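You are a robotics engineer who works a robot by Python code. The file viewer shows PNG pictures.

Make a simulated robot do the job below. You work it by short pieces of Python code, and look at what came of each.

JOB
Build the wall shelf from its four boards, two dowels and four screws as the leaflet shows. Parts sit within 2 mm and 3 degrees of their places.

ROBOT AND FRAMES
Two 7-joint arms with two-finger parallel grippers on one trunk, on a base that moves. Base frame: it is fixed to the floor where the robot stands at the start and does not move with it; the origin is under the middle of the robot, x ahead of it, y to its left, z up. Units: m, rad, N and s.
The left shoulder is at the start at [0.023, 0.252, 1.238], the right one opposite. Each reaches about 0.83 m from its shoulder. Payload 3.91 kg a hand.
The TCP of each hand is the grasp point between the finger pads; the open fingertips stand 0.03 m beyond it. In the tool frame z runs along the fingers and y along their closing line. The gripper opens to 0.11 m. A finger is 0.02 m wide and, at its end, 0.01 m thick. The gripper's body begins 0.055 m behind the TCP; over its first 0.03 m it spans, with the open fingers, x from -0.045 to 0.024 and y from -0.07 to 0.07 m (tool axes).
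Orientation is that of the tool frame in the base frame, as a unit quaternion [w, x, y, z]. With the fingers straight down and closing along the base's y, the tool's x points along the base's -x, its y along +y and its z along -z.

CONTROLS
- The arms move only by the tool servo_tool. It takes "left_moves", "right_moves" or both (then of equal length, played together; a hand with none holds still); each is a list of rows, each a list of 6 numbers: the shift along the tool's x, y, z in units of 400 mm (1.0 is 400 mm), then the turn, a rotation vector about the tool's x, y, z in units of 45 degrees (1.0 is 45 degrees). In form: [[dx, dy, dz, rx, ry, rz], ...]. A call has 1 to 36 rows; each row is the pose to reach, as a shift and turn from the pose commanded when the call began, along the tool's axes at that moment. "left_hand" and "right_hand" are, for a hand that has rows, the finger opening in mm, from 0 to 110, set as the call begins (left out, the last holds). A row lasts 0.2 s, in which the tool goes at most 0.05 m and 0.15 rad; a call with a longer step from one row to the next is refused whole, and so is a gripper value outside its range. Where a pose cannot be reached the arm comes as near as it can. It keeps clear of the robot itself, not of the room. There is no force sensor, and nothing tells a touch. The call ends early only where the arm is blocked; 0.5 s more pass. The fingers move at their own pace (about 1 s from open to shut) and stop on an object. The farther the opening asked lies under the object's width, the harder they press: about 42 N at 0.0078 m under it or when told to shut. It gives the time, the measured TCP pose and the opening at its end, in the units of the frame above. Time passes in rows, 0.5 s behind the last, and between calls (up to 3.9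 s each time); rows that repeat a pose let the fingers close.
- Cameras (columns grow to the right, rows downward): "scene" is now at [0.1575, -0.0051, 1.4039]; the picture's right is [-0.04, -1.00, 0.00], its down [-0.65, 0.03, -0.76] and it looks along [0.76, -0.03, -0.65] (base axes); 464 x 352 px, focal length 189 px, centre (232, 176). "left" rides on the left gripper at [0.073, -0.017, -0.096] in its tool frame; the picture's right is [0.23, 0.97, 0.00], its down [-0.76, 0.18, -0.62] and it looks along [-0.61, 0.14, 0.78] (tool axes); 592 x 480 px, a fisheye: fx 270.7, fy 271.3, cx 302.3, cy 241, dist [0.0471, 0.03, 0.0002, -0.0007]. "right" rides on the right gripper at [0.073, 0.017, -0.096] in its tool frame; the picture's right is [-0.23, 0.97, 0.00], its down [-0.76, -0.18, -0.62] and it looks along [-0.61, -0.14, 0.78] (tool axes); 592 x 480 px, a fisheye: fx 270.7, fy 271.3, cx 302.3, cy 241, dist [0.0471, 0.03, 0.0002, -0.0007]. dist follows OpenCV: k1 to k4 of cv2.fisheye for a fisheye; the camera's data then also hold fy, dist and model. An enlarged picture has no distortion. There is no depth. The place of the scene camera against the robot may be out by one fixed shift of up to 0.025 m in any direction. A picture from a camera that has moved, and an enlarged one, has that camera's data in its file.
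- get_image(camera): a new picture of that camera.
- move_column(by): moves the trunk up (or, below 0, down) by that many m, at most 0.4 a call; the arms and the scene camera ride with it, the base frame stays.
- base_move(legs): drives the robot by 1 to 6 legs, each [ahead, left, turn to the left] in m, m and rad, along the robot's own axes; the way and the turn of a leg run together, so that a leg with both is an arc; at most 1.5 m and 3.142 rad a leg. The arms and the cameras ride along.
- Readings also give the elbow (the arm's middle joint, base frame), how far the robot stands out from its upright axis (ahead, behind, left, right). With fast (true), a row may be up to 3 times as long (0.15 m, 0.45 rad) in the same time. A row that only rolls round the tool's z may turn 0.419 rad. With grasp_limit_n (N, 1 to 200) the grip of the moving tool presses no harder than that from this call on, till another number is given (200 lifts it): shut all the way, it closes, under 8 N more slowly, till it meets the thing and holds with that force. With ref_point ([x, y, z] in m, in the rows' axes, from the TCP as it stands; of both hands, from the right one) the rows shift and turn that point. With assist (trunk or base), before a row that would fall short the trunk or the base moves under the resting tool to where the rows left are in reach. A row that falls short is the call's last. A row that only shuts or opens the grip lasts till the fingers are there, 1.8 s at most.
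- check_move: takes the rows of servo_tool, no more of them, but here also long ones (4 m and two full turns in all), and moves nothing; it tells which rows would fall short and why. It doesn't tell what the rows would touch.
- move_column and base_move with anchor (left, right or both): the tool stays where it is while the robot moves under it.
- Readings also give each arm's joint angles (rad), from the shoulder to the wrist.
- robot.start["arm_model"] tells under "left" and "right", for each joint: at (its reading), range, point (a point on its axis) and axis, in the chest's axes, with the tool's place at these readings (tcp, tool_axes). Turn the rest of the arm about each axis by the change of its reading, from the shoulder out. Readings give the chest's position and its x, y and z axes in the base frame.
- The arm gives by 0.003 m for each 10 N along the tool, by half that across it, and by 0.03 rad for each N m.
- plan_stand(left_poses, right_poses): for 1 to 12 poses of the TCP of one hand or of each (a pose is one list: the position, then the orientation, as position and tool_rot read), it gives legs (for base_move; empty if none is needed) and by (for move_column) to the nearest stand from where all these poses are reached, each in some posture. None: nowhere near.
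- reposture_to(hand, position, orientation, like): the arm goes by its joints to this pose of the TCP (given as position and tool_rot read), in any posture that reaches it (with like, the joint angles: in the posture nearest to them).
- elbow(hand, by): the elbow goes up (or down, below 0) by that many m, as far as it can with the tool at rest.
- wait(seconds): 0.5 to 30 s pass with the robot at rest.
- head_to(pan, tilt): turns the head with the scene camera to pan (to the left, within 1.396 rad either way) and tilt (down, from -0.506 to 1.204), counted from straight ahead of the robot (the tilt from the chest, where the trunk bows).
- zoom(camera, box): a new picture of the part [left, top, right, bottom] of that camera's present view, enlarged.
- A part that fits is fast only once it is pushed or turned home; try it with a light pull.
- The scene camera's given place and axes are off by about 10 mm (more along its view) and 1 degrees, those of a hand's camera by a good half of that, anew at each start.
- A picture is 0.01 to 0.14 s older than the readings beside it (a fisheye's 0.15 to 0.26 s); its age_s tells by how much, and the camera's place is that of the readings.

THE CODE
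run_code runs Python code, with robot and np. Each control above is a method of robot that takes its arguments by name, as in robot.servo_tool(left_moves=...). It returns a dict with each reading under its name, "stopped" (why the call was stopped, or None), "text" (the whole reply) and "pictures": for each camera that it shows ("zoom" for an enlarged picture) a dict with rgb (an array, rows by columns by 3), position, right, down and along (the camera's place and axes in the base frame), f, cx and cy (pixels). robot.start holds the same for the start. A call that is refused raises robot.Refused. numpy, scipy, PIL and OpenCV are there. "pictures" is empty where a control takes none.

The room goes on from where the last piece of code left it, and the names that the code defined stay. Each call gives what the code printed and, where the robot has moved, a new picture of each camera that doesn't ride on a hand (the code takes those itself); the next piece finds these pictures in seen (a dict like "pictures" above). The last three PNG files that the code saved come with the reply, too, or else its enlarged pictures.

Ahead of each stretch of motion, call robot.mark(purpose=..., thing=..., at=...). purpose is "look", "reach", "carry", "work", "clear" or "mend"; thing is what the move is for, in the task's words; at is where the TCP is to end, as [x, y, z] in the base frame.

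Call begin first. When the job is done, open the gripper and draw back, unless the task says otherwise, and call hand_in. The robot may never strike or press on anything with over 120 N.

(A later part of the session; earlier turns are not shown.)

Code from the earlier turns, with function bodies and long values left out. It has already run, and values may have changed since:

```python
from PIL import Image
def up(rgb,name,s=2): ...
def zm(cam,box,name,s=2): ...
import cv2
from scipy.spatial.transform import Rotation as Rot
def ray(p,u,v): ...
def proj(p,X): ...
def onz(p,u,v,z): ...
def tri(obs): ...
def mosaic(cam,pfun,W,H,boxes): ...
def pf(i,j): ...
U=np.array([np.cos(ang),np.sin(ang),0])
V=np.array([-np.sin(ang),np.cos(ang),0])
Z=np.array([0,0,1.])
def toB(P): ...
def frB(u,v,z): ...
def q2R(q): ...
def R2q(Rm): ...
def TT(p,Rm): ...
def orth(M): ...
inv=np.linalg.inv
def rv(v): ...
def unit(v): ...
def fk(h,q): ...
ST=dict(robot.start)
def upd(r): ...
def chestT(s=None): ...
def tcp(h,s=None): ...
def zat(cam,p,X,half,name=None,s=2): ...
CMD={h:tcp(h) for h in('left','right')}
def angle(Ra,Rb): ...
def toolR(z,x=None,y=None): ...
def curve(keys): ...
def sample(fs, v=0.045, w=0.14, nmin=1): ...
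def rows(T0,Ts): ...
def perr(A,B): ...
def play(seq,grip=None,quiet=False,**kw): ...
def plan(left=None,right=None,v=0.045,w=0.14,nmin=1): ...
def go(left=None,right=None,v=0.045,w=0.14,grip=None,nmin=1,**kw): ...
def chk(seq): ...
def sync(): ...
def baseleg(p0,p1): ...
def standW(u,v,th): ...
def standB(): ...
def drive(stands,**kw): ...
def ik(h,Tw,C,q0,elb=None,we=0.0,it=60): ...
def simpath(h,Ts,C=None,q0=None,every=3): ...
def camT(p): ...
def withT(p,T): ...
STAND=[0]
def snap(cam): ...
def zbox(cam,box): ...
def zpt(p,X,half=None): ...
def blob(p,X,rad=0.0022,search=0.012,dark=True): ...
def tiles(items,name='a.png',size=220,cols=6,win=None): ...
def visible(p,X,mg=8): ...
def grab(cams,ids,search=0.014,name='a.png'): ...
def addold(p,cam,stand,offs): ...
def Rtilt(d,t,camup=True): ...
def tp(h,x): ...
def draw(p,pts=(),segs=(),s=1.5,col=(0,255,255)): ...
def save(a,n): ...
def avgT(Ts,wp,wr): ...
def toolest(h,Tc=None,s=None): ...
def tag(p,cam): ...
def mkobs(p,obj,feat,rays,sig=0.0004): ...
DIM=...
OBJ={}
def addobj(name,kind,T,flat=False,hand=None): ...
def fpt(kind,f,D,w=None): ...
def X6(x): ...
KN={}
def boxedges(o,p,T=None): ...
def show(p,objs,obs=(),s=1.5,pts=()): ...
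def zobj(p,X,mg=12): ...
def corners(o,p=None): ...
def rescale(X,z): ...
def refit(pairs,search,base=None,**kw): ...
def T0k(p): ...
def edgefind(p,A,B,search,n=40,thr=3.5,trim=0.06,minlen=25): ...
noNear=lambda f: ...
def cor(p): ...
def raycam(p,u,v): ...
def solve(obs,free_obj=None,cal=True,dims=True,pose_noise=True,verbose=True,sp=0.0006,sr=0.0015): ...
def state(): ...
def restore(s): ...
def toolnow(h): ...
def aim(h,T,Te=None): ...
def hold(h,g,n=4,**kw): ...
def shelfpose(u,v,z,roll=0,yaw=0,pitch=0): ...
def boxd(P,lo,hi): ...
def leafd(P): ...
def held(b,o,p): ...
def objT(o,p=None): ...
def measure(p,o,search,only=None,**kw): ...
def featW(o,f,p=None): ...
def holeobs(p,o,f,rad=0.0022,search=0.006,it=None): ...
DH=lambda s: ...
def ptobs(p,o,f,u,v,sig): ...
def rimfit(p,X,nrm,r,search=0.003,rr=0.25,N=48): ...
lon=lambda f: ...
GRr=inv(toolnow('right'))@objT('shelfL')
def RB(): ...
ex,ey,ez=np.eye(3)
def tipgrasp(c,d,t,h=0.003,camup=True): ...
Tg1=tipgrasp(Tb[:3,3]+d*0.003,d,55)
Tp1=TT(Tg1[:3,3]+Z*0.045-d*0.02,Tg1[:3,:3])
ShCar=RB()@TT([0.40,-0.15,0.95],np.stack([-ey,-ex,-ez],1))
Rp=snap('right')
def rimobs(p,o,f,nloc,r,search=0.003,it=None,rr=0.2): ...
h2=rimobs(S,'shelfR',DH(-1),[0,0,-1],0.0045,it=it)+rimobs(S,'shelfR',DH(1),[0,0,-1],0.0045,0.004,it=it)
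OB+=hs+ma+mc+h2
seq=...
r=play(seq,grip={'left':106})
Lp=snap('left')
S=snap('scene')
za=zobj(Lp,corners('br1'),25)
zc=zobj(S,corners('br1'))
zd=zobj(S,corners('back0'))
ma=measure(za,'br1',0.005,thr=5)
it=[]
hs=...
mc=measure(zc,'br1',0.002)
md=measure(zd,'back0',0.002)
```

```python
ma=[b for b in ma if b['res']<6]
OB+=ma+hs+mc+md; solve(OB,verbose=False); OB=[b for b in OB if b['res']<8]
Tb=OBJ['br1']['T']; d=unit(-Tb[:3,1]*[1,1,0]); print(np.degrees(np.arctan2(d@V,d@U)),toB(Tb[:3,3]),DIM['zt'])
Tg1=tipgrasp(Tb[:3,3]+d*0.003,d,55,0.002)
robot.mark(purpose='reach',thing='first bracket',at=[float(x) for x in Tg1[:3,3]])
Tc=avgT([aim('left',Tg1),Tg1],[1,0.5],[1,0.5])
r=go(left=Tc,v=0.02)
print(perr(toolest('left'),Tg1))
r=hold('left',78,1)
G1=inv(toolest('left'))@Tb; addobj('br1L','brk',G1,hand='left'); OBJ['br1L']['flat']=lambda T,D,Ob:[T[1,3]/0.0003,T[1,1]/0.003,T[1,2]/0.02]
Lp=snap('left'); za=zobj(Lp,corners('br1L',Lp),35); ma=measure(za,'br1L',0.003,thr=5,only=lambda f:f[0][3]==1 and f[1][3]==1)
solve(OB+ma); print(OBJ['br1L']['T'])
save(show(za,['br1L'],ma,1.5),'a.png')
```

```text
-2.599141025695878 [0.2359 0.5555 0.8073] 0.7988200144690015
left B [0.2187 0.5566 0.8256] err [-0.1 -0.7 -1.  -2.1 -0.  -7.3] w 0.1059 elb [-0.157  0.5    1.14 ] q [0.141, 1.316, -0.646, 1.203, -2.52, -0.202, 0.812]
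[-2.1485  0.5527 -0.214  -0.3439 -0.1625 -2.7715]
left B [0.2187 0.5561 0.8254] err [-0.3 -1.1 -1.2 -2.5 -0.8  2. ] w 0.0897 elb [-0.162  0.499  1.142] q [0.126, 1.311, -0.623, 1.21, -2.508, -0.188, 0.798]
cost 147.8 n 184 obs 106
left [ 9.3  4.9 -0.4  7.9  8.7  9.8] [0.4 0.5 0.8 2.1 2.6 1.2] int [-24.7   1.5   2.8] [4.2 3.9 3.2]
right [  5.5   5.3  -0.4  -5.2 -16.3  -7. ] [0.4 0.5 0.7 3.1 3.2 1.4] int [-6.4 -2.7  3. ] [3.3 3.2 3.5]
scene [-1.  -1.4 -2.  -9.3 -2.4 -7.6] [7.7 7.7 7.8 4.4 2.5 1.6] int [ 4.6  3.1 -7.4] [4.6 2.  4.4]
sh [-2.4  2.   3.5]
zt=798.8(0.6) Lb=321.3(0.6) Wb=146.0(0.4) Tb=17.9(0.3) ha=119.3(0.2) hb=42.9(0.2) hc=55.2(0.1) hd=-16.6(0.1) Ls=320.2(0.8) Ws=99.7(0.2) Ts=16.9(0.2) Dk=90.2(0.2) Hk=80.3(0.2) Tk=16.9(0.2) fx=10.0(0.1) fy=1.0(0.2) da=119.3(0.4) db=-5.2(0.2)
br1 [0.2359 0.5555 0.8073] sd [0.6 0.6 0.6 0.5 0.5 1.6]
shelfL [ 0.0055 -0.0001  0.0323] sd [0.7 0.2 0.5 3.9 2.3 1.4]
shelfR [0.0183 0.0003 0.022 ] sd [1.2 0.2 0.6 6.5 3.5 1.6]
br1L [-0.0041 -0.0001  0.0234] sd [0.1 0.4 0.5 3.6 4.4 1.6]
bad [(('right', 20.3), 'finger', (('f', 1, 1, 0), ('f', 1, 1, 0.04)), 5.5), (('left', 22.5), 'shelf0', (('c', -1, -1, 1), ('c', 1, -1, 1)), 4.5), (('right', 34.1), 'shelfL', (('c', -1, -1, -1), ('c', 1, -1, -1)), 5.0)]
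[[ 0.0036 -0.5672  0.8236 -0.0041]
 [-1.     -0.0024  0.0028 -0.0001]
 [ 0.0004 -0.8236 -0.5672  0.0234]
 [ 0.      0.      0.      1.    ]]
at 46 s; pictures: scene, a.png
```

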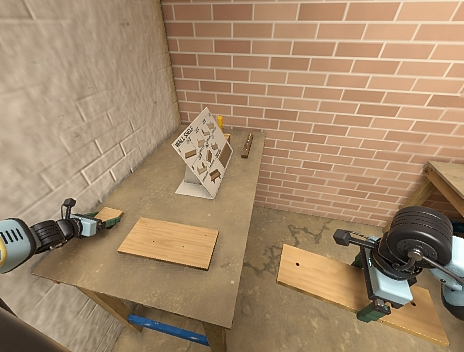

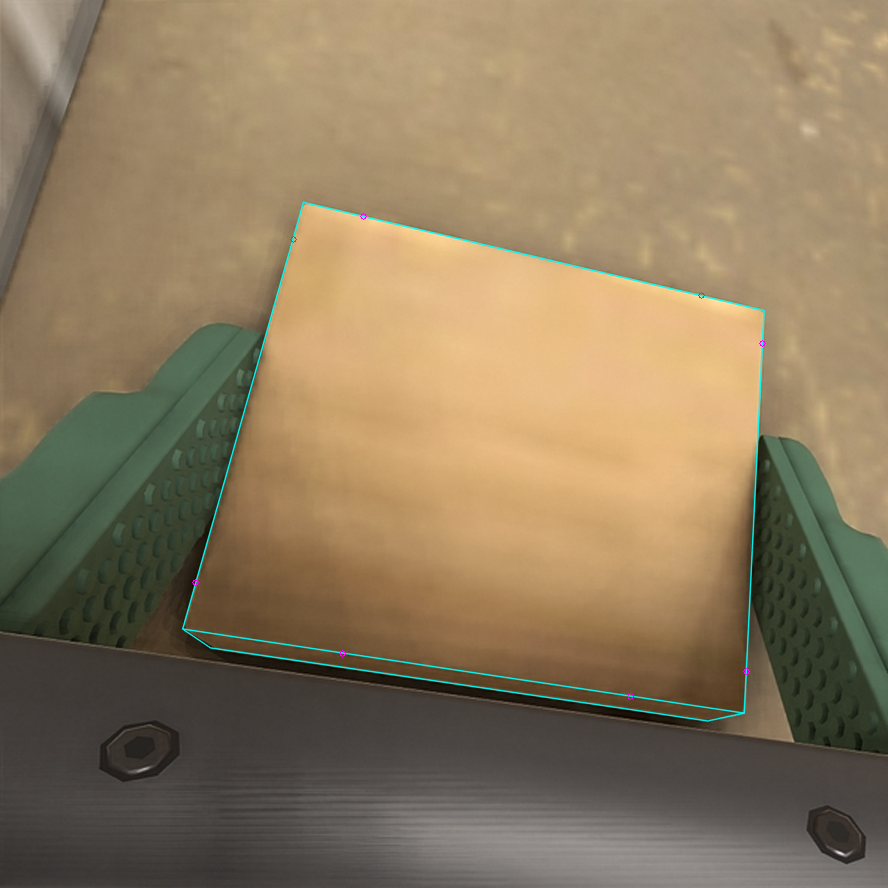

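```python
OB+=ma; G1=OBJ['br1L']['T'].copy()
RbF=np.stack([-ex,ez,ey],1)
BCar=RB()@TT([0.37,0.19,0.96],RbF)
k1=TT(CMD['left'][:3,3]+Z*0.05-V*0.01,CMD['left'][:3,:3])
TL=BCar@inv(G1)
k2=TT(frB(0.17,0.42,0.93),Rot.from_matrix([CMD['left'][:3,:3],TL[:3,:3]]).mean([0.75,0.25]).as_matrix())
seq=plan(left=[k1,k2,TL]); q=simpath('left',seq['left'],every=2); chk(seq)
def chestAt(u,v,th,z=1.2445,pitch=0.2135,x=0.002):
    p=standW(u,v,th); return TT([p[0],p[1],0],rv(Z*p[2]))@TT([x,0,z],rv(ey*pitch))
CF=chestAt(0.54,-0.27,90)
Bf=TT(frB(0.41,0.085,0.86),np.stack([-V,Z,-U],1))
print(ik('left',Bf@inv(G1),CF,q)); print(ik('left',Bf@inv(G1),CF,[1.2,0.6,-1.1,2,1.5,-1.2,-0.4])[:2])
```

```text
0 e0.0000 [ 0.03  1.36 -0.53  1.28 -2.45 -0.16  0.76] elb [-0.16  0.51  1.16] wr [0.06 0.56 0.95]
2 e0.0000 [-0.77  1.37  0.41  1.63 -2.19  0.15  0.58] elb [-0.2   0.52  1.19] wr [0.06 0.52 1.03]
4 e0.0000 [-0.63  1.15  0.49  1.97 -2.36  0.63  0.75] elb [-0.25  0.5   1.14] wr [0.04 0.44 1.06]
6 e0.0000 [-0.53  1.18  0.44  2.2  -2.34  0.98  1.08] elb [-0.23  0.51  1.14] wr [0.04 0.37 1.11]
8 e0.0000 [-0.29  1.34  0.21  2.28 -2.2   1.13  1.46] elb [-0.18  0.51  1.17] wr [0.06 0.32 1.13]
10 e0.0000 [ 0.23  1.27 -0.21  2.27 -2.04  1.33  1.67] elb [-0.14  0.5   1.14] wr [0.08 0.28 1.15]
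12 e0.0000 [ 0.42  1.08 -0.3   2.22 -1.93  1.52  1.85] elb [-0.11  0.47  1.09] wr [0.1  0.26 1.15]
14 e0.0000 [ 0.51  0.94 -0.34  2.15 -1.84  1.59  2.06] elb [-0.09  0.44  1.06] wr [0.12 0.24 1.15]
16 e0.0000 [ 0.54  0.82 -0.36  2.1  -1.78  1.6   2.26] elb [-0.08  0.41  1.03] wr [0.14 0.22 1.14]
18 e0.0000 [ 0.54  0.76 -0.36  2.09 -1.75  1.59  2.36] elb [-0.08  0.39  1.02] wr [0.14 0.2  1.13]
every row is in reach
(array([ 0.4461,  0.6238, -0.5253,  2.0172, -2.0061,  1.4367,  2.3026]), np.float64(1.3338346170303992e-07), array([[ 0.4805, -0.5445,  1.2403],
       [ 0.417 , -0.5149,  1.2403],
       [ 0.372 , -0.4733,  1.1614],
       [ 0.2897, -0.3568,  0.9748],
       [ 0.3732, -0.2969,  0.9783],
       [ 0.5558, -0.2116,  1.0334],
       [ 0.584 , -0.2247,  0.9881]]))
(array([ 0.9071,  0.9208, -1.172 ,  2.0171,  1.3451, -0.9891, -0.6767]), np.float64(9.57965456538318e-09))
at 46 s; pictures: scene
```

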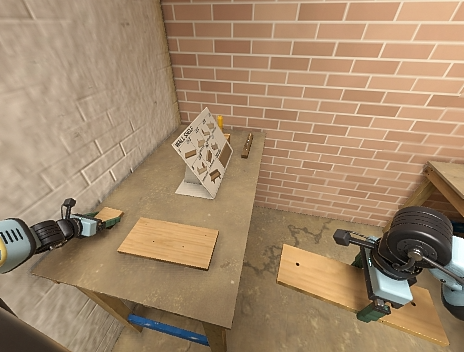

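```python
robot.mark(purpose='carry',thing='first bracket',at=[float(x) for x in TL[:3,3]])
r=play(seq)
assert abs(ST['left_width']-0.09)<0.002
Lp=snap('left'); za=zobj(Lp,corners('br1L',Lp),35); save(show(za,['br1L'],[],1.2),'a.png')
robot.mark(purpose='carry',thing='shelf board and first bracket',at=[float(x) for x in frB(0.71,0.10,0.975)])
r=drive([(-0.2,-0.30,20),(0.16,-0.37,68),(0.54,-0.30,90)]); STAND[0]+=1
print(r['text'])
r=upd(robot.head_to(pan=-0.1,tilt=0.75))
S=snap('scene'); save(show(S,['shelfR','br1L','back0'],s=2.5),'b.png')
```

```text
left B [0.1242 0.0966 0.9771] err [-1.4 -0.3  0.2 -4.4  1.2 -2. ] w 0.0896 elb [-0.08   0.394  1.021] q [0.553, 0.77, -0.349, 2.112, -1.744, 1.592, 2.367]
stopped None stand [ 0.5517 -0.3044 89.8588] chest [0.6314, -0.6761, 1.245] [0.4149, 0.8851, -0.211]
clock: 60.4
left_position: [0.5993, -0.2567, 0.9765]
left_tool_rot: [0.292, 0.205, 0.932, -0.064]
left_width: 0.0896
left_joint angles: [0.555, 0.77, -0.351, 2.11, -1.745, 1.592, 2.365]
left_elbow: [0.2557, -0.3584, 1.0203]
right_position: [0.9567, -0.3908, 0.9745]
right_tool_rot: [-0.001, 0.215, 0.977, 0.0]
right_width: 0.0995
right_joint angles: [1.232, 0.693, -1.141, 2.016, -1.93, 1.787, -0.384]
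right_elbow: [1.1445, -0.6327, 1.1069]
trunk travel left (down, up): [-0.494, 0.021]
robot x, y, heading: [0.6324, -0.677, 1.132]
stands out: [0.463, 0.28, 0.557, 0.517]
chest position: [0.6314, -0.6761, 1.245]
chest axes: [[0.4149, 0.8851, -0.211], [-0.9055, 0.4243, -0.0003], [0.0892, 0.1912, 0.9775]]
head pan, tilt: [0.351, 0.681]
at 62 s; pictures: scene, a.png, b.png
```

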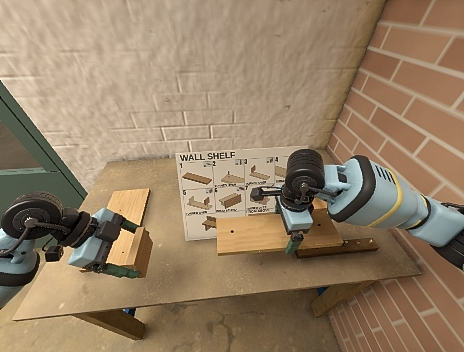

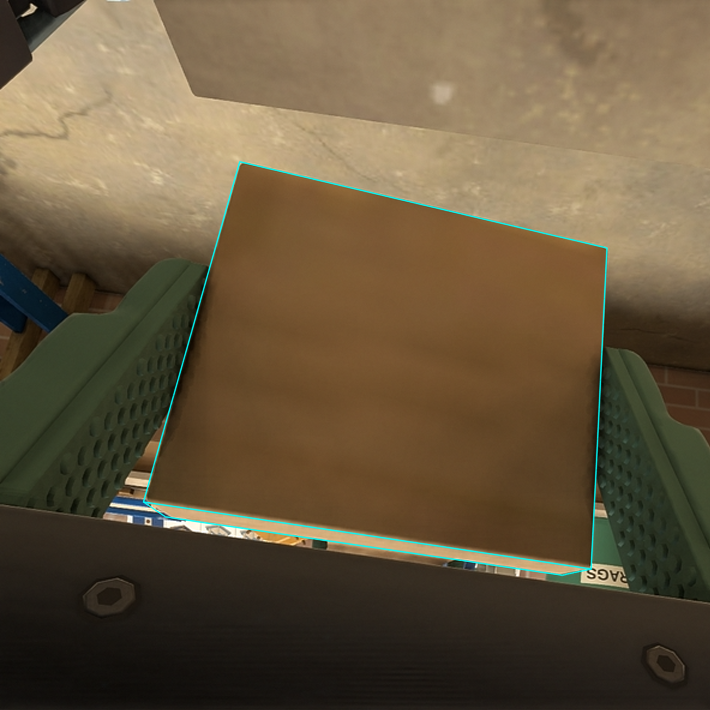

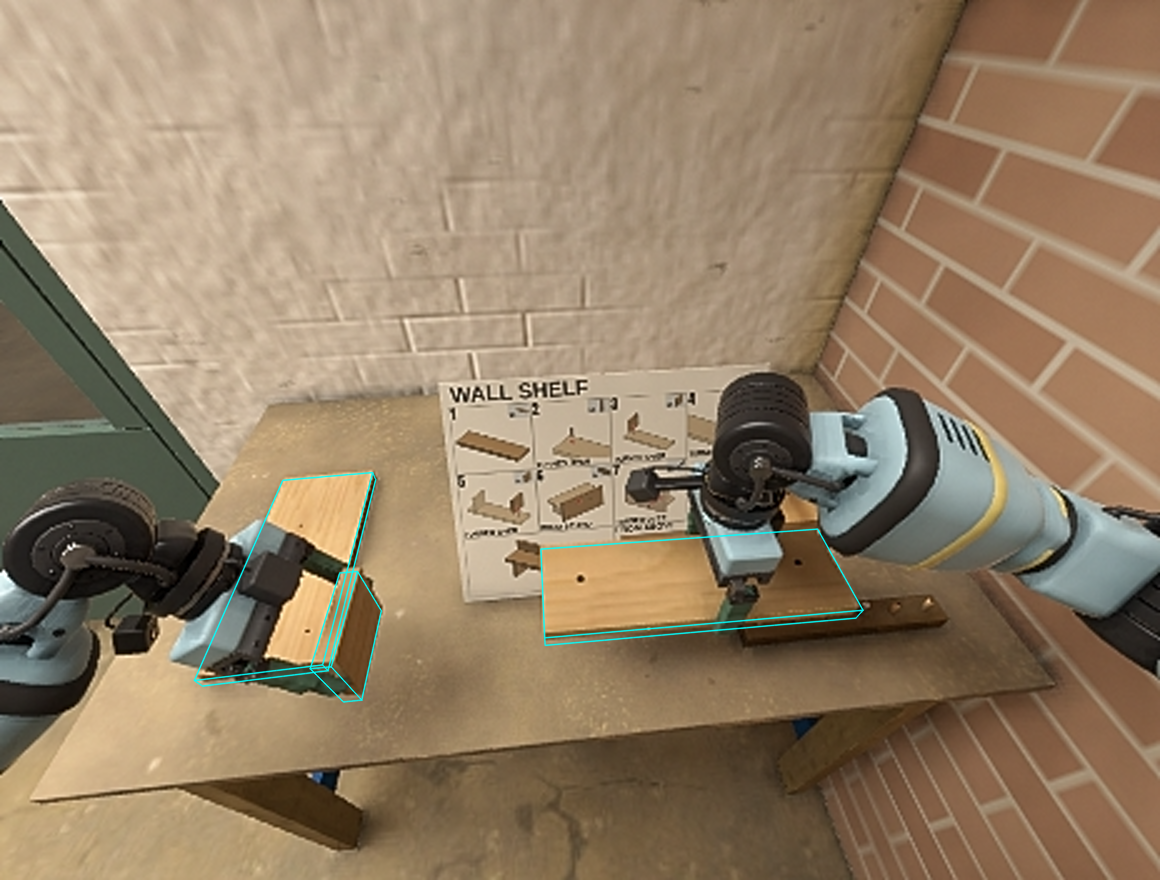

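```python
zt=DIM['zt']
for n,(u,v) in dict(fl=(31,801),fr=(1055,686),leafL=(465,601),leafL2=(541,598),rackL=(743,648),rackR=(947,626),bl=(268,406),br=(815,375)).items(): print(n,toB(onz(S,u/2.5,v/2.5,zt)))
print('wall',toB(onz(S,880/2.5,880/2.5,0)),toB(onz(S,822/2.5,790/2.5,0)))
print('top',[toB(onz(S,440/2.5,383/2.5,z)) for z in(1.03,1.06)])
a=zbox('scene',[175,150,250,205]); up(a['rgb'],'a.png',2.4)
b=zbox('scene',[180,180,285,240]); up(b['rgb'],'b.png',2.4)
it=[];hs=[]
for i in range(4): hs+=holeobs(S,'back0',('h',i,1),search=0.008,it=it)
hs+=rimobs(S,'shelfR',DH(-1),[0,0,-1],0.0045,it=it)+rimobs(S,'shelfR',DH(1),[0,0,-1],0.0045,0.004,it=it); tiles(it,'d.png')
zc=zobj(S,corners('shelfR')); zd=zobj(S,corners('br1L')); ze=zobj(S,corners('back0'))
mc=measure(zc,'shelfR',0.003); md=measure(zd,'br1L',0.003); me=measure(ze,'back0',0.003)
save(np.vstack([np.hstack([show(zc,['shelfR'],mc,1.5),show(zd,['br1L'],md,1.5)]),np.hstack([show(ze,['back0'],me,1.5),cv2.resize(np.array(Image.open('d.png')),(696,528))])]),'c.png')
```

```text
fl [ 0.0049 -0.0065  0.7988]
fr [1.1616 0.0005 0.7988]
leafL [0.4354 0.1785 0.7988]
leafL2 [0.5405 0.1734 0.7988]
rackL [0.7974 0.0802 0.7988]
rackR [1.0796 0.0839 0.7988]
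bl [0.0005 0.6472 0.7988]
br [1.1662 0.6542 0.7988]
wall [ 1.2343 -0.1301  0.    ] [1.1826 0.0374 0.    ]
top [array([0.4237, 0.3721, 1.03  ]), array([0.4345, 0.33  , 1.06  ])]
at 62 s; pictures: b.png, d.png, c.png
```

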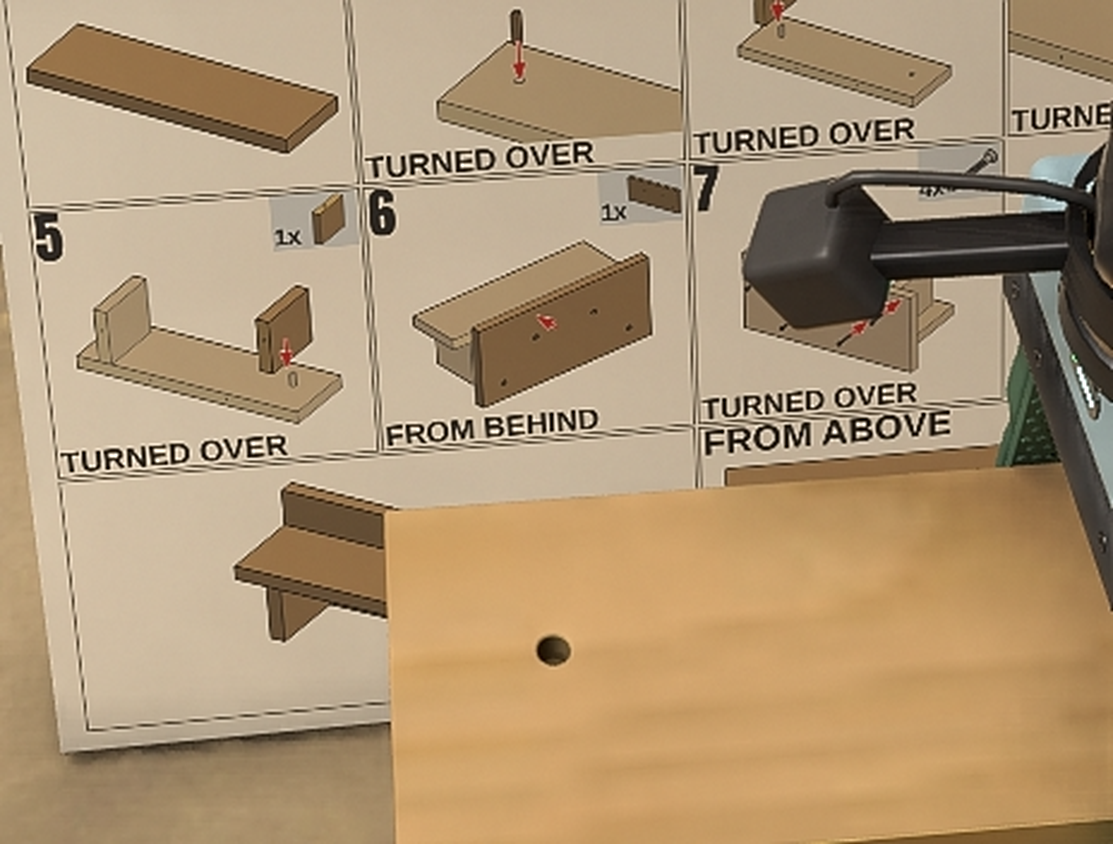

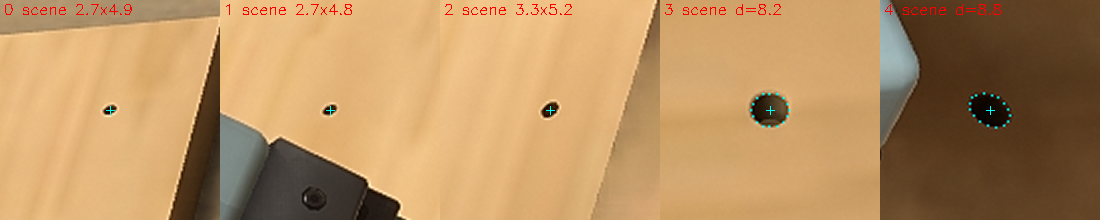

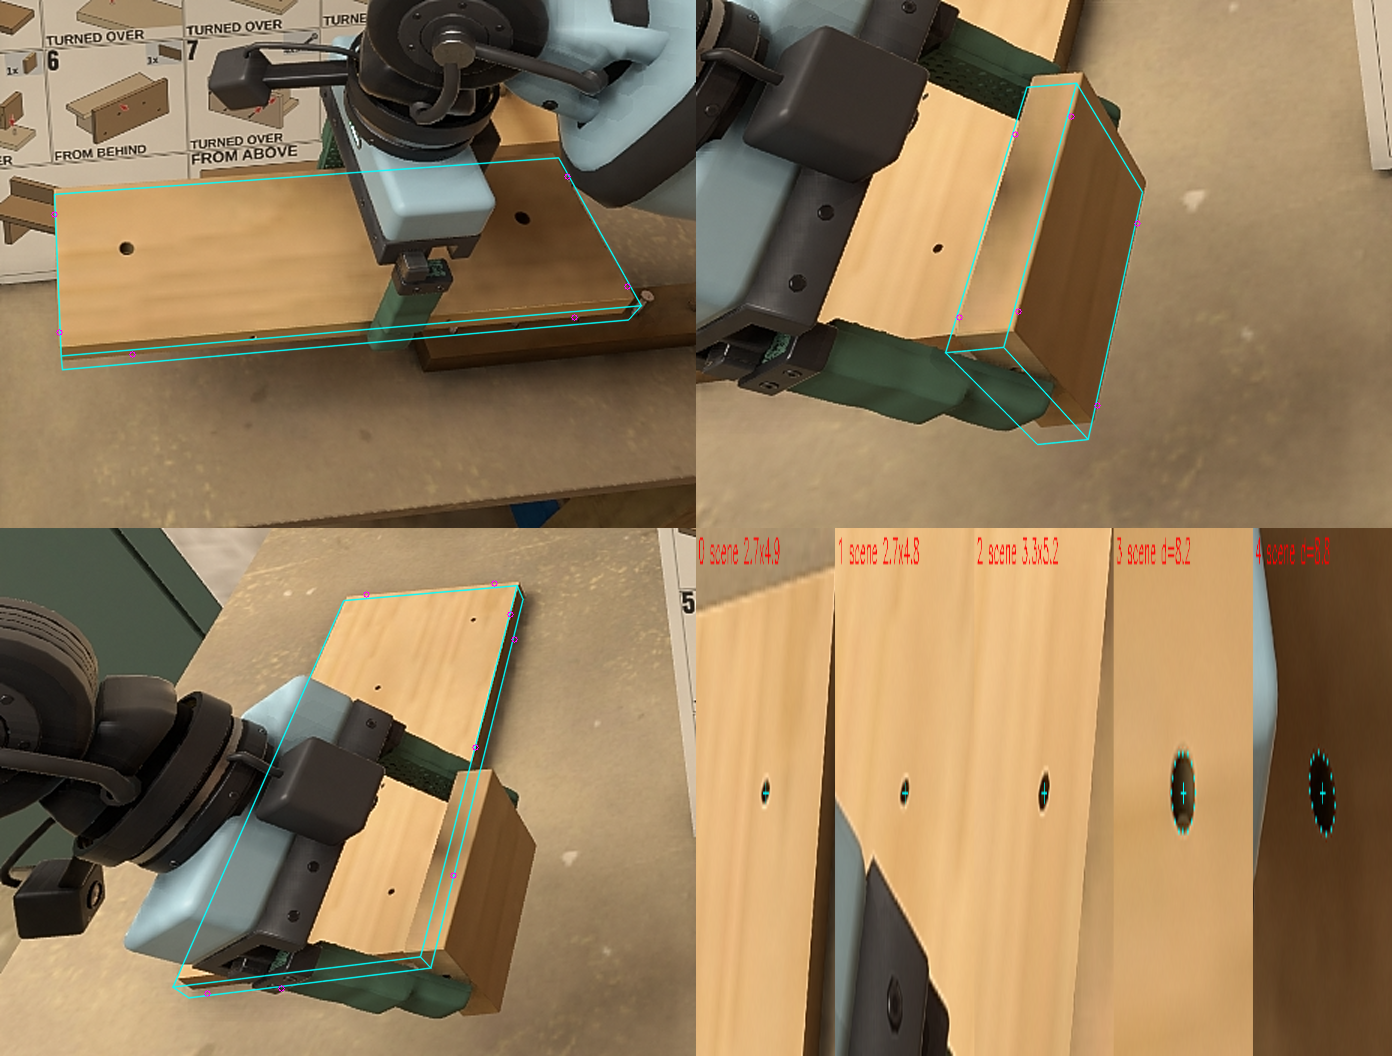

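```python
man=[ptobs(zd,'br1L',('c',*f),(u-696)/1.5,v/1.5,0.002) for f,(u,v) in {(-1,1,1):(1033,75),(-1,1,-1):(1082,72),(1,-1,-1):(1091,423),(1,-1,1):(1041,427),(-1,-1,-1):(1146,182)}.items()]
solve(OB+hs+man,verbose=False)
mc=measure(zc,'shelfR',0.002); md=measure(zd,'br1L',0.0015); me=measure(ze,'back0',0.002)
solve(OB+hs+mc+md+me)
save(np.vstack([np.hstack([show(zc,['shelfR'],mc,1.5),show(zd,['br1L'],md,1.5)]),np.hstack([show(ze,['back0'],me,1.5)]*2)]),'c.png')
print({k:(v*1000).round(1) for k,v in KN.items() if k[0]=='scene'})
```

```text
cost 167.5 n 205 obs 127
left [9.2 4.8 0.5 9.2 8.7 9.8] [0.4 0.5 0.8 2.  2.5 1.1] int [-21.1   2.3   4. ] [4.  3.8 3.1]
right [  5.5   5.4  -0.1  -5.7 -16.2  -6.7] [0.3 0.4 0.7 2.9 3.1 1.4] int [-5.4 -2.7  1.9] [3.2 3.2 3.4]
scene [ 8.9 -1.2 -0.1 -7.2 -0.6 -8.7] [3.1 6.1 5.6 3.4 2.2 1.4] int [ 6.5  1.8 -4.6] [3.6 1.6 3.4]
sh [-7.1 11.9  5.4]
zt=799.0(0.5) Lb=321.2(0.6) Wb=145.8(0.4) Tb=17.9(0.3) ha=119.3(0.2) hb=42.8(0.2) hc=55.2(0.1) hd=-16.6(0.1) Ls=320.7(0.7) Ws=99.7(0.2) Ts=16.8(0.2) Dk=89.9(0.2) Hk=80.0(0.2) Tk=17.2(0.2) fx=9.9(0.1) fy=0.9(0.2) da=119.4(0.3) db=-5.2(0.2)
br1 [0.2357 0.5544 0.8077] sd [0.8 0.8 0.6 0.5 0.5 1.8]
shelfL [ 0.0054 -0.0001  0.0326] sd [0.7 0.2 0.5 3.8 2.2 1.4]
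shelfR [0.0181 0.0002 0.0221] sd [0.9 0.2 0.5 4.9 2.8 1.5]
br1L [-0.0042 -0.0001  0.0235] sd [0.1 0.3 0.5 2.7 2.5 1.4]
bad [(('right', 20.3), 'finger', (('f', 1, 1, 0), ('f', 1, 1, 0.04)), 5.4), (('right', 34.1), 'shelfL', (('c', -1, -1, -1), ('c', 1, -1, -1)), 4.8)]
{('scene', 14.6): array([-0. ,  0.2,  0.5,  0.3,  0.7,  0.3]), ('scene', 20.3): array([-0.1, -0.4, -0.1, -0.4,  2. ,  1. ]), ('scene', 32.5): array([ 0. ,  0.3,  0.1, -0.4, -0.8, -0.3]), ('scene', 39.7): array([-0.1, -0.2,  0.4,  0.6, -0.6, -0.8]), ('scene', 44.7): array([ 0.1,  0.4, -0.4, -0.5, -0.3,  0.3]), ('scene', 61.7): array([ 0.2, -0.3, -0.6,  0.2, -0.9, -0.7])}
at 62 s; pictures: c.png
```

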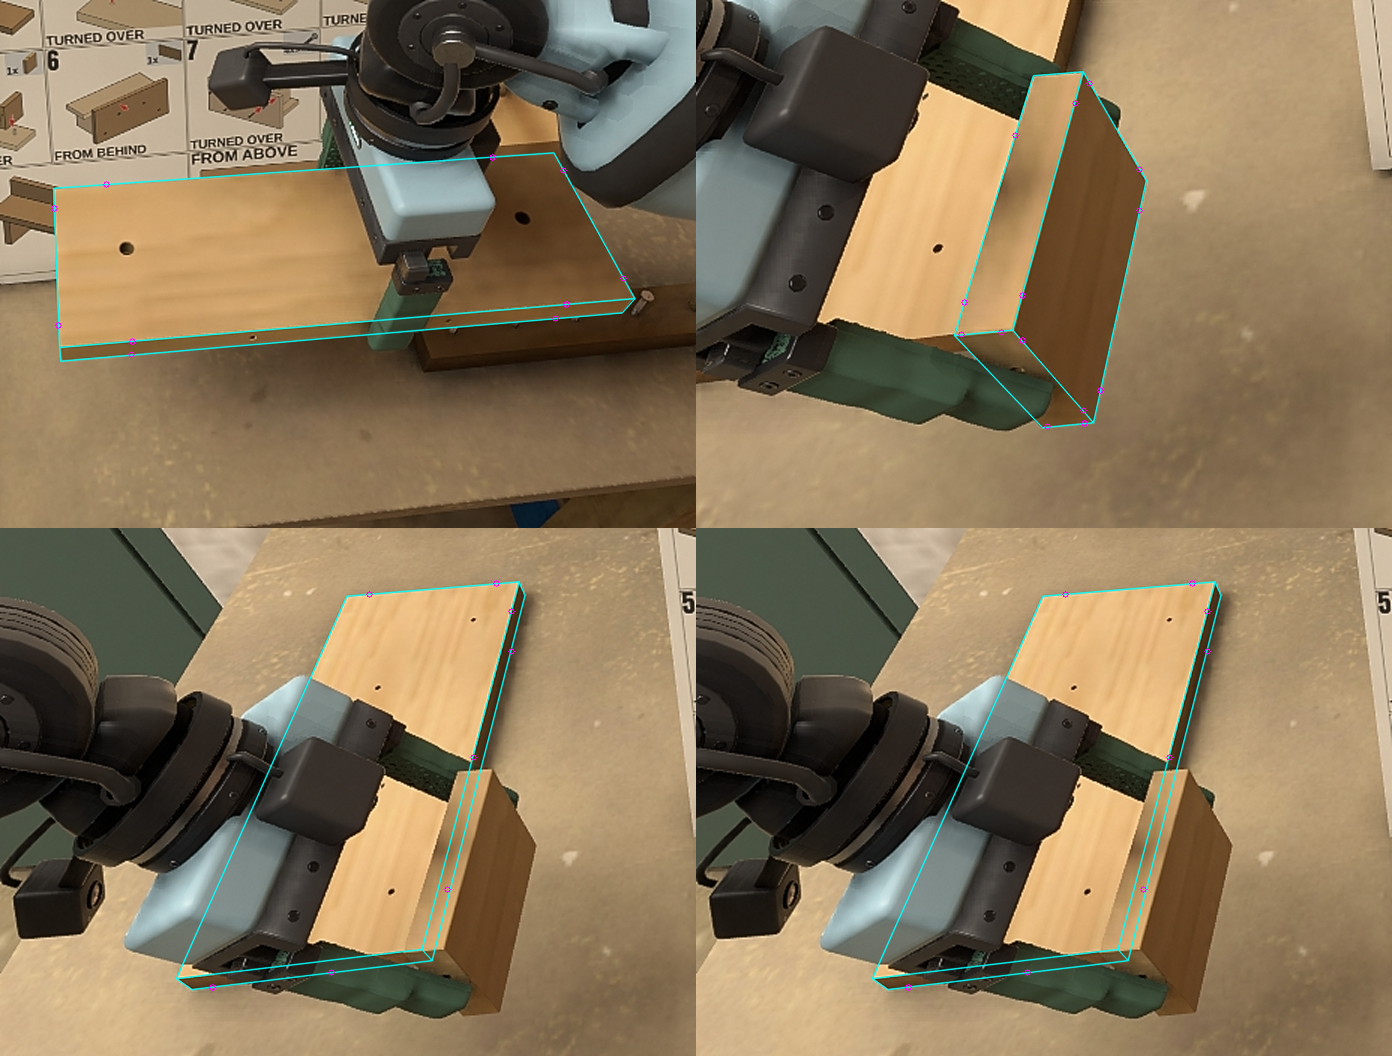

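```python
OB+=hs+mc+md+me; OB=[b for b in OB if b.get('res',0)<5]
GRr=OBJ['shelfR']['T']; zt=DIM['zt']
RS=np.stack([U,-V,-Z],1)
Sh1=TT(frB(0.54,0.083,zt+DIM['Ts']/2+0.0003),RS); Tr1=Sh1@inv(GRr)
robot.mark(purpose='carry',thing='shelf board',at=[float(x) for x in Tr1[:3,3]])
up_=lambda T,d: TT(T[:3,3]+(Z*d if np.isscalar(d) else d),T[:3,:3])
r=go(right=[up_(Tr1,0.045+0*Z*0 if False else Z*0.05+U*0.04),up_(Tr1,0.012)],v=0.035)
Tc=aim('right',Tr1,avgT([toolnow('right'),CMD['right']],[1,1],[1,1]))
r=go(right=Tc,v=0.008)
print(perr(toolest('right'),Tr1))
robot.mark(purpose='clear',thing='shelf board',at=[float(x) for x in Tr1[:3,3]])
r=hold('right',110,1)
S=snap('scene'); a=zbox('scene',[290,215,390,275]); up(a['rgb'],'a.png',2.4); RK=a
b=zbox('scene',[270,140,350,215]); up(b['rgb'],'b.png',2.4)
```

```text
right B [0.558  0.0847 0.8421] err [ 0.7  1.6  0.2  2.7 -0.9 -3.6] w 0.0995 elb [ 0.847 -0.021  1.043] q [1.117, 0.218, -1.379, 1.593, -2.218, 1.606, -0.274]
right B [0.5577 0.0839 0.8319] err [ 0.5  1.9  1.8  7.2 -4.  -2.7] w 0.0995 elb [ 0.845 -0.026  1.036] q [1.103, 0.218, -1.391, 1.58, -2.236, 1.583, -0.278]
[ 0.7998  0.4018  1.655   5.4513 -2.7099 -1.7189]
right B [0.5593 0.0837 0.8302] err [ 1.9  1.   0.1  0.2  1.6 -0.3] w 0.1099 elb [ 0.849 -0.024  1.036] q [1.103, 0.216, -1.391, 1.573, -2.231, 1.581, -0.284]
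at 65 s; pictures: scene, a.png, b.png
```

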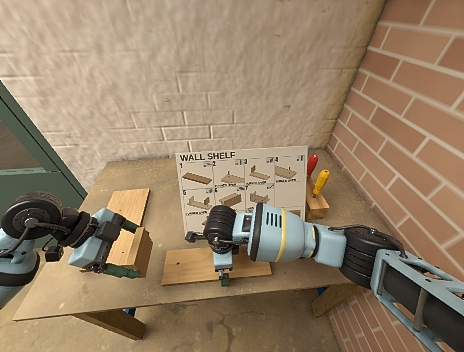

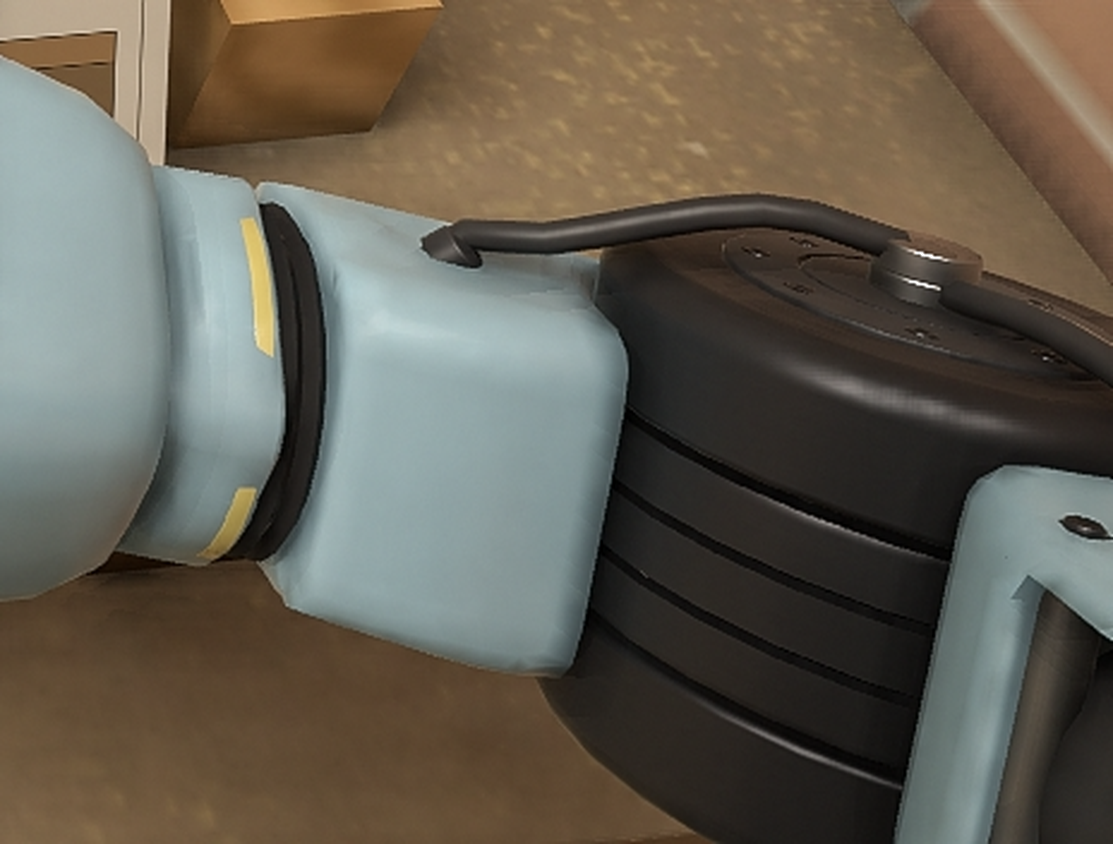

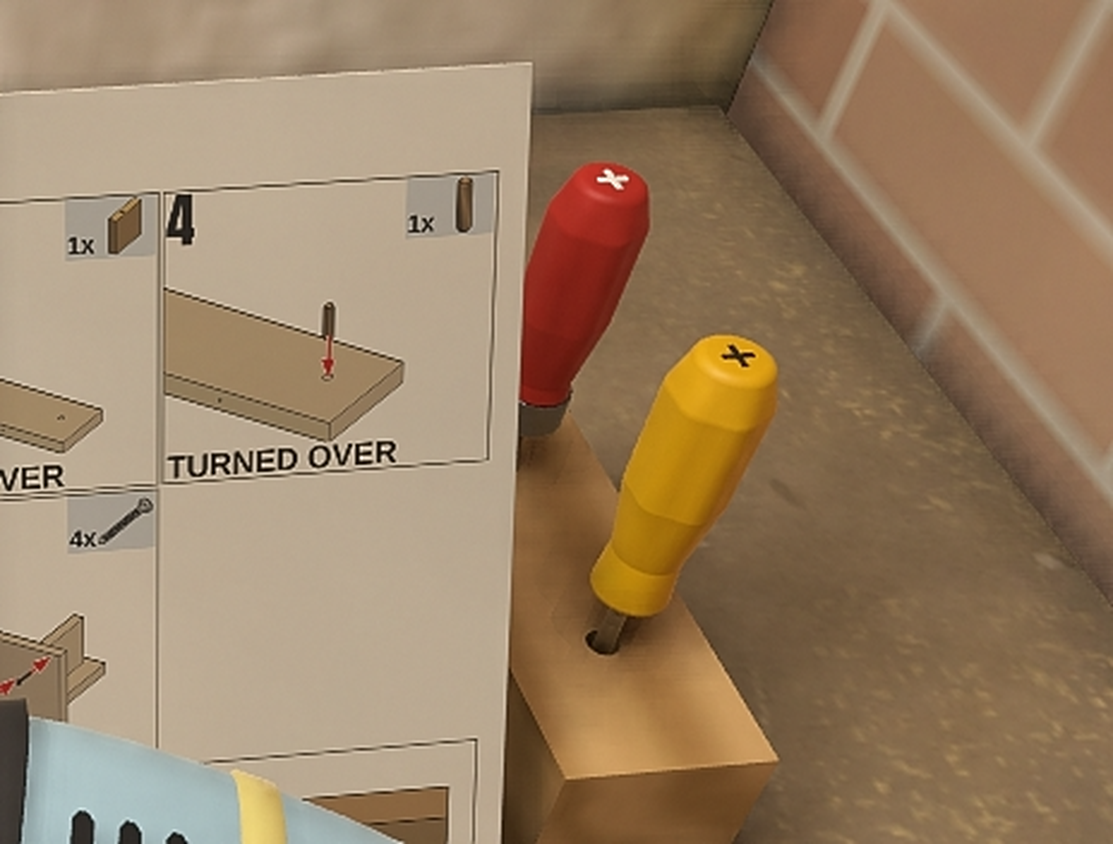

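```python
addobj('shelf1','shelf',toolest('right')@GRr,flat=lambda T,D,Ob:[T[0,2]/0.0005,T[1,2]/0.0005,(T[2,3]-D['zt']-D['Ts']/2)/0.0003])
for u,v in[(897,606),(930,603),(868,609)]: print(toB(onz(S,u/2.5,v/2.5,0.84)))
RdV=toolR(-Z,x=-U)
Tpd=TT(frB(0.995,0.105,0.92),RdV)
seq=plan(right=[up_(CMD['right'],0.04),TT(frB(0.68,0.085,0.925),RdV),Tpd],left=up_(CMD['left'],-0.13*U+0.01*Z))
q=simpath('right',seq['right']+[up_(Tpd,-0.05),up_(Tpd,0.045*U)],every=2); q=simpath('left',seq['left'],every=5); chk(seq)
```

```text
[0.9994 0.0934 0.84  ]
[1.0447 0.0935 0.84  ]
[0.9598 0.0929 0.84  ]
0 e0.0000 [ 1.12  0.22 -1.38  1.61 -2.21  1.62 -0.27] elb [ 0.85 -0.02  1.04] wr [0.56 0.08 1.04]
2 e0.0000 [ 1.18  0.33 -1.3   1.78 -2.12  1.73 -0.24] elb [ 0.88 -0.01  1.06] wr [0.59 0.08 1.09]
4 e0.0000 [ 1.18  0.56 -1.24  1.94 -2.05  1.73 -0.32] elb [ 0.96 -0.04  1.08] wr [0.68 0.08 1.11]
6 e0.0000 [ 1.17  0.79 -1.17  2.02 -1.98  1.69 -0.45] elb [ 1.02 -0.07  1.1 ] wr [0.76 0.09 1.13]
8 e0.0000 [ 1.14  0.99 -1.13  2.   -1.93  1.6  -0.65] elb [ 1.07 -0.11  1.13] wr [0.84 0.09 1.13]
10 e0.0000 [ 1.09  1.15 -1.11  1.9  -1.88  1.49 -0.88] elb [ 1.1  -0.15  1.15] wr [0.92 0.1  1.12]
12 e0.0000 [ 1.07  1.23 -1.09  1.79 -1.83  1.42 -1.05] elb [ 1.11 -0.17  1.16] wr [0.98 0.1  1.11]
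14 e0.0000 [ 1.01  1.19 -1.13  1.69 -1.88  1.31 -1.1 ] elb [ 1.1  -0.17  1.15] wr [1.   0.1  1.06]
15 e0.0000 [ 1.07  1.29 -1.09  1.67 -1.78  1.38 -1.22] elb [ 1.12 -0.19  1.17] wr [1.04 0.1  1.11]
0 e0.0000 [ 0.55  0.78 -0.34  2.11 -1.73  1.59  2.35] elb [ 0.07 -0.18  1.02] wr [0.23 0.06 1.13]
5 e0.0000 [ 0.48  0.88 -0.23  2.06 -1.63  1.59  2.23] elb [ 0.05 -0.2   1.04] wr [0.18 0.06 1.14]
10 e0.0000 [ 0.4   0.97 -0.11  1.98 -1.54  1.6   2.09] elb [ 0.03 -0.22  1.06] wr [0.12 0.06 1.14]
13 e0.0000 [ 0.37  1.   -0.07  1.95 -1.51  1.61  2.04] elb [ 0.02 -0.22  1.07] wr [0.11 0.06 1.14]
every row is in reach
at 65 s; pictures: scene
```

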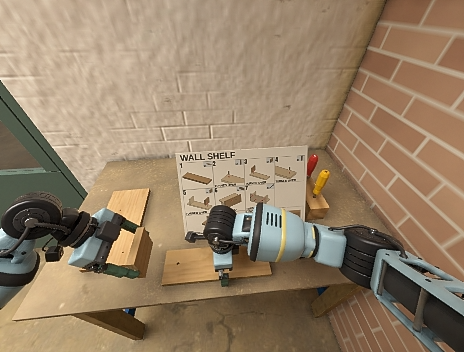

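```python
zf=zbox('scene',[310,290,390,352]); up(zf['rgb'],'c.png',1.5)
robot.mark(purpose='reach',thing='first dowel',at=[float(x) for x in frB(0.999,0.094,0.875)])
r=go(right=[up_(CMD['right'],0.04),TT(frB(0.68,0.085,0.92),RdV)],left=up_(CMD['left'],-0.07*U+0.01*Z))
r=drive([(0.487,-0.29,90)]); STAND[0]+=1
assert not r['stopped']
Tpd=TT(frB(0.992,0.094,0.915),RdV)
seq=plan(right=Tpd); q=simpath('right',seq['right'],every=3)
r=play(seq,grip={'right':36})
Rp=snap('right'); S=snap('scene'); save(show(Rp,[],s=2),'a.png')
zs=zobj(S,corners('shelf1')); ms=measure(zs,'shelf1',0.004); save(show(zs,['shelf1'],ms,2),'b.png')
```

```text
left B [0.2752 0.0639 0.9866] err [ 1.5  0.7  0.1 -0.6  0.1  1.9] w 0.0896 elb [ 0.039 -0.202  1.045] q [0.471, 0.913, -0.201, 2.051, -1.599, 1.593, 2.211]
right B [0.6829 0.0864 0.9221] err [3.2 0.  2.1 0.4 2.  3.1] w 0.1099 elb [ 0.965 -0.039  1.078] q [1.169, 0.578, -1.234, 1.941, -2.054, 1.719, -0.337]
stopped None stand [ 0.4888 -0.2919 89.8588] chest [0.5786, -0.6356, 1.2451] [0.4126, 0.8859, -0.2119]
0 e0.0000 [ 1.16  0.63 -1.23  1.96 -2.05  1.71 -0.36] elb [ 0.91 -0.03  1.08] wr [0.63 0.1  1.11]
3 e0.0000 [ 1.11  0.95 -1.16  2.02 -1.98  1.59 -0.58] elb [ 0.99 -0.09  1.12] wr [0.75 0.1  1.11]
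6 e0.0000 [ 1.05  1.23 -1.11  1.93 -1.87  1.43 -0.9 ] elb [ 1.04 -0.16  1.16] wr [0.88 0.1  1.11]
9 e0.0000 [ 1.02  1.37 -1.1   1.74 -1.76  1.32 -1.21] elb [ 1.06 -0.19  1.19] wr [0.98 0.09 1.11]
10 e0.0000 [ 1.02  1.38 -1.1   1.72 -1.75  1.31 -1.24] elb [ 1.06 -0.2   1.19] wr [0.99 0.09 1.11]
right B [0.992  0.0933 0.9141] err [-0.3 -0.7 -0.9  0.   0.   3.1] w 0.0357 elb [ 1.057 -0.198  1.184] q [0.991, 1.377, -1.07, 1.716, -1.752, 1.314, -1.25]
at 71 s; pictures: scene, c.png, a.png, b.png
```

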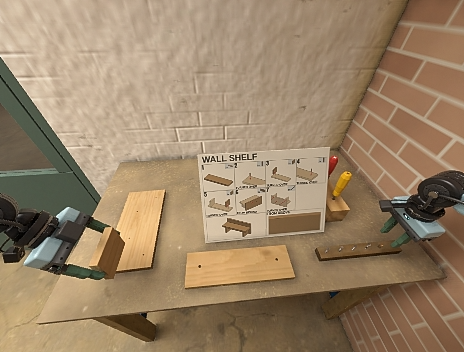

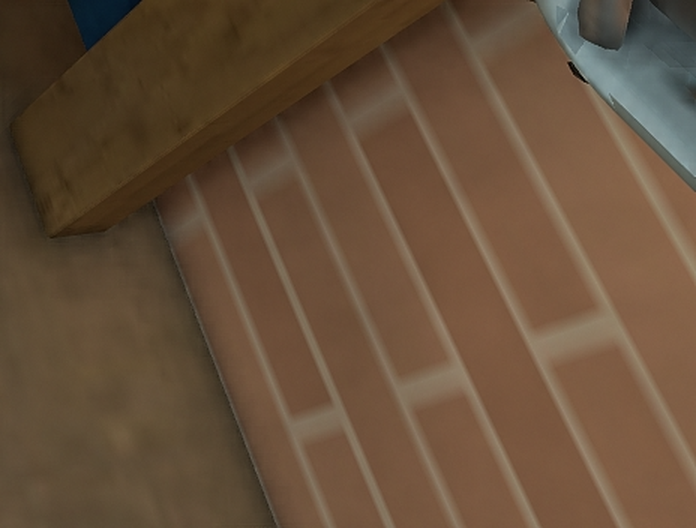

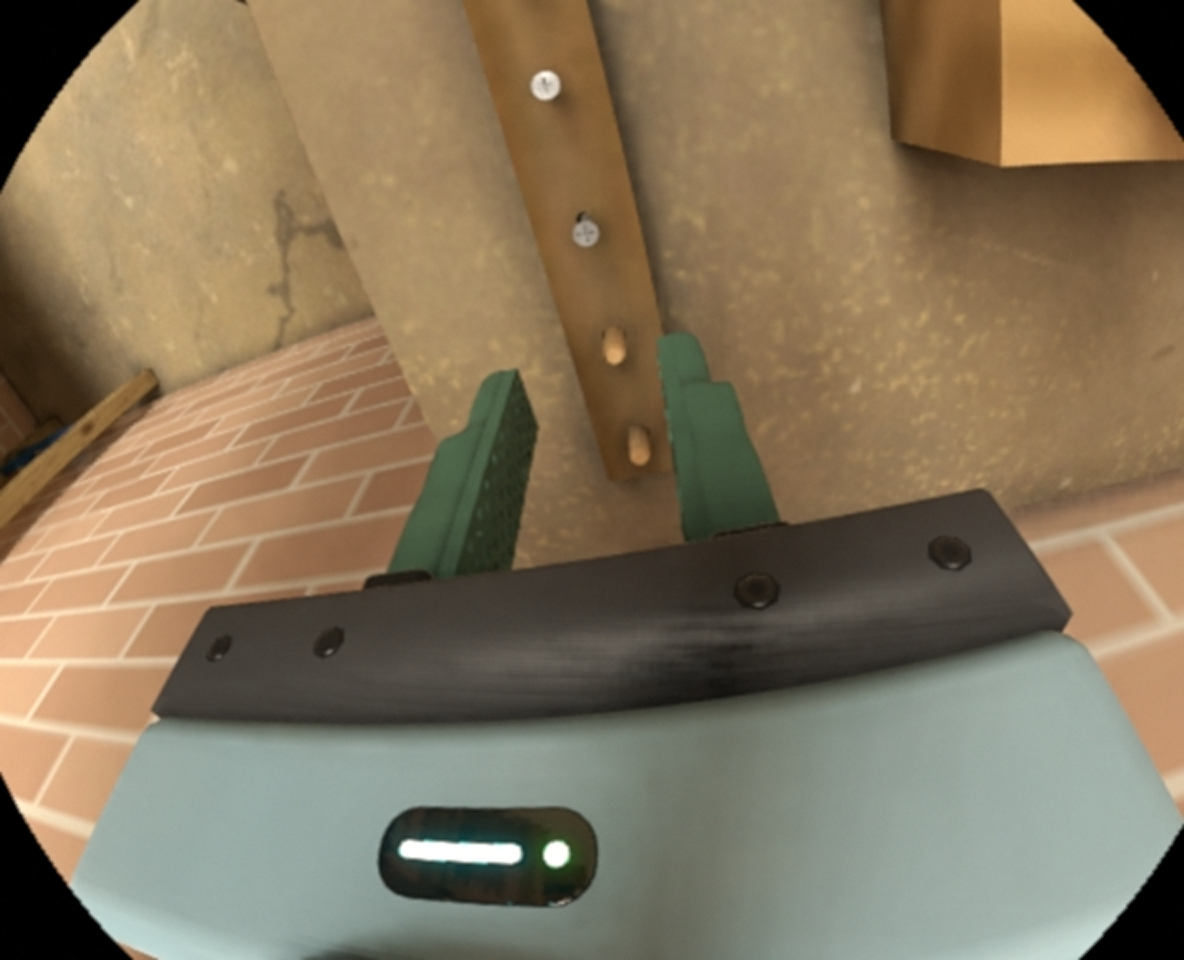

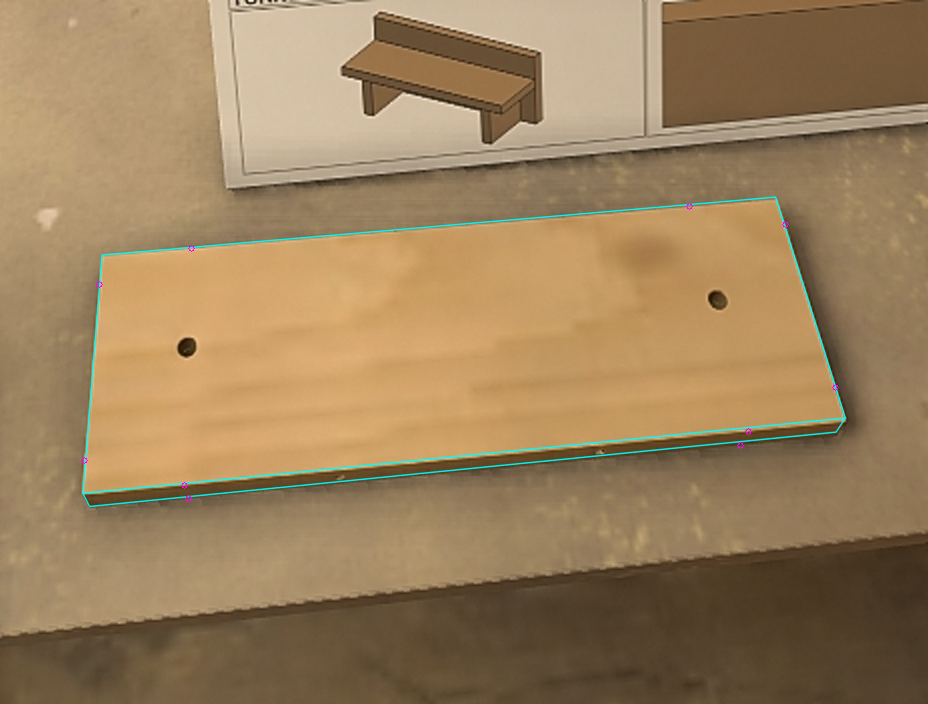

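```python
print('wall',toB(onz(zf,155/1.5,205/1.5,0)),toB(onz(zf,272/1.5,520/1.5,0)))
zd1=zbox('right',[307-45,195-45,307+45,195+45]); zs4=zbox('right',[293-45,116-45,293+45,116+45]); zs3=zbox('right',[272-45,0,272+45,90])
zrk=zbox('scene',[315,225,392,275])
zfa=zpt(Rp,tp('right',[0,-0.018,0.015]),45); zfb=zpt(Rp,tp('right',[0,0.018,0.015]),45)
w=ST['right_width']
fp=lambda sy:[toolnow('right')[:3,:3]@fpt(None,('f',sx,sy,zz),DIM,w)+toolnow('right')[:3,3] for sx in(-1,1) for zz in(0,0.02)]
save(np.hstack([draw(zd1,s=1.25),draw(zs3,s=1.25)]),'a.png'); up(zrk['rgb'],'b.png',3)
save(np.hstack([draw(zfa,fp(-1),s=1.25),draw(zs4,s=1.25)]),'c.png')
```

```text
wall [1.1804 0.0416 0.    ] [ 1.1785 -0.1266  0.    ]
at 71 s; pictures: a.png, b.png, c.png
```

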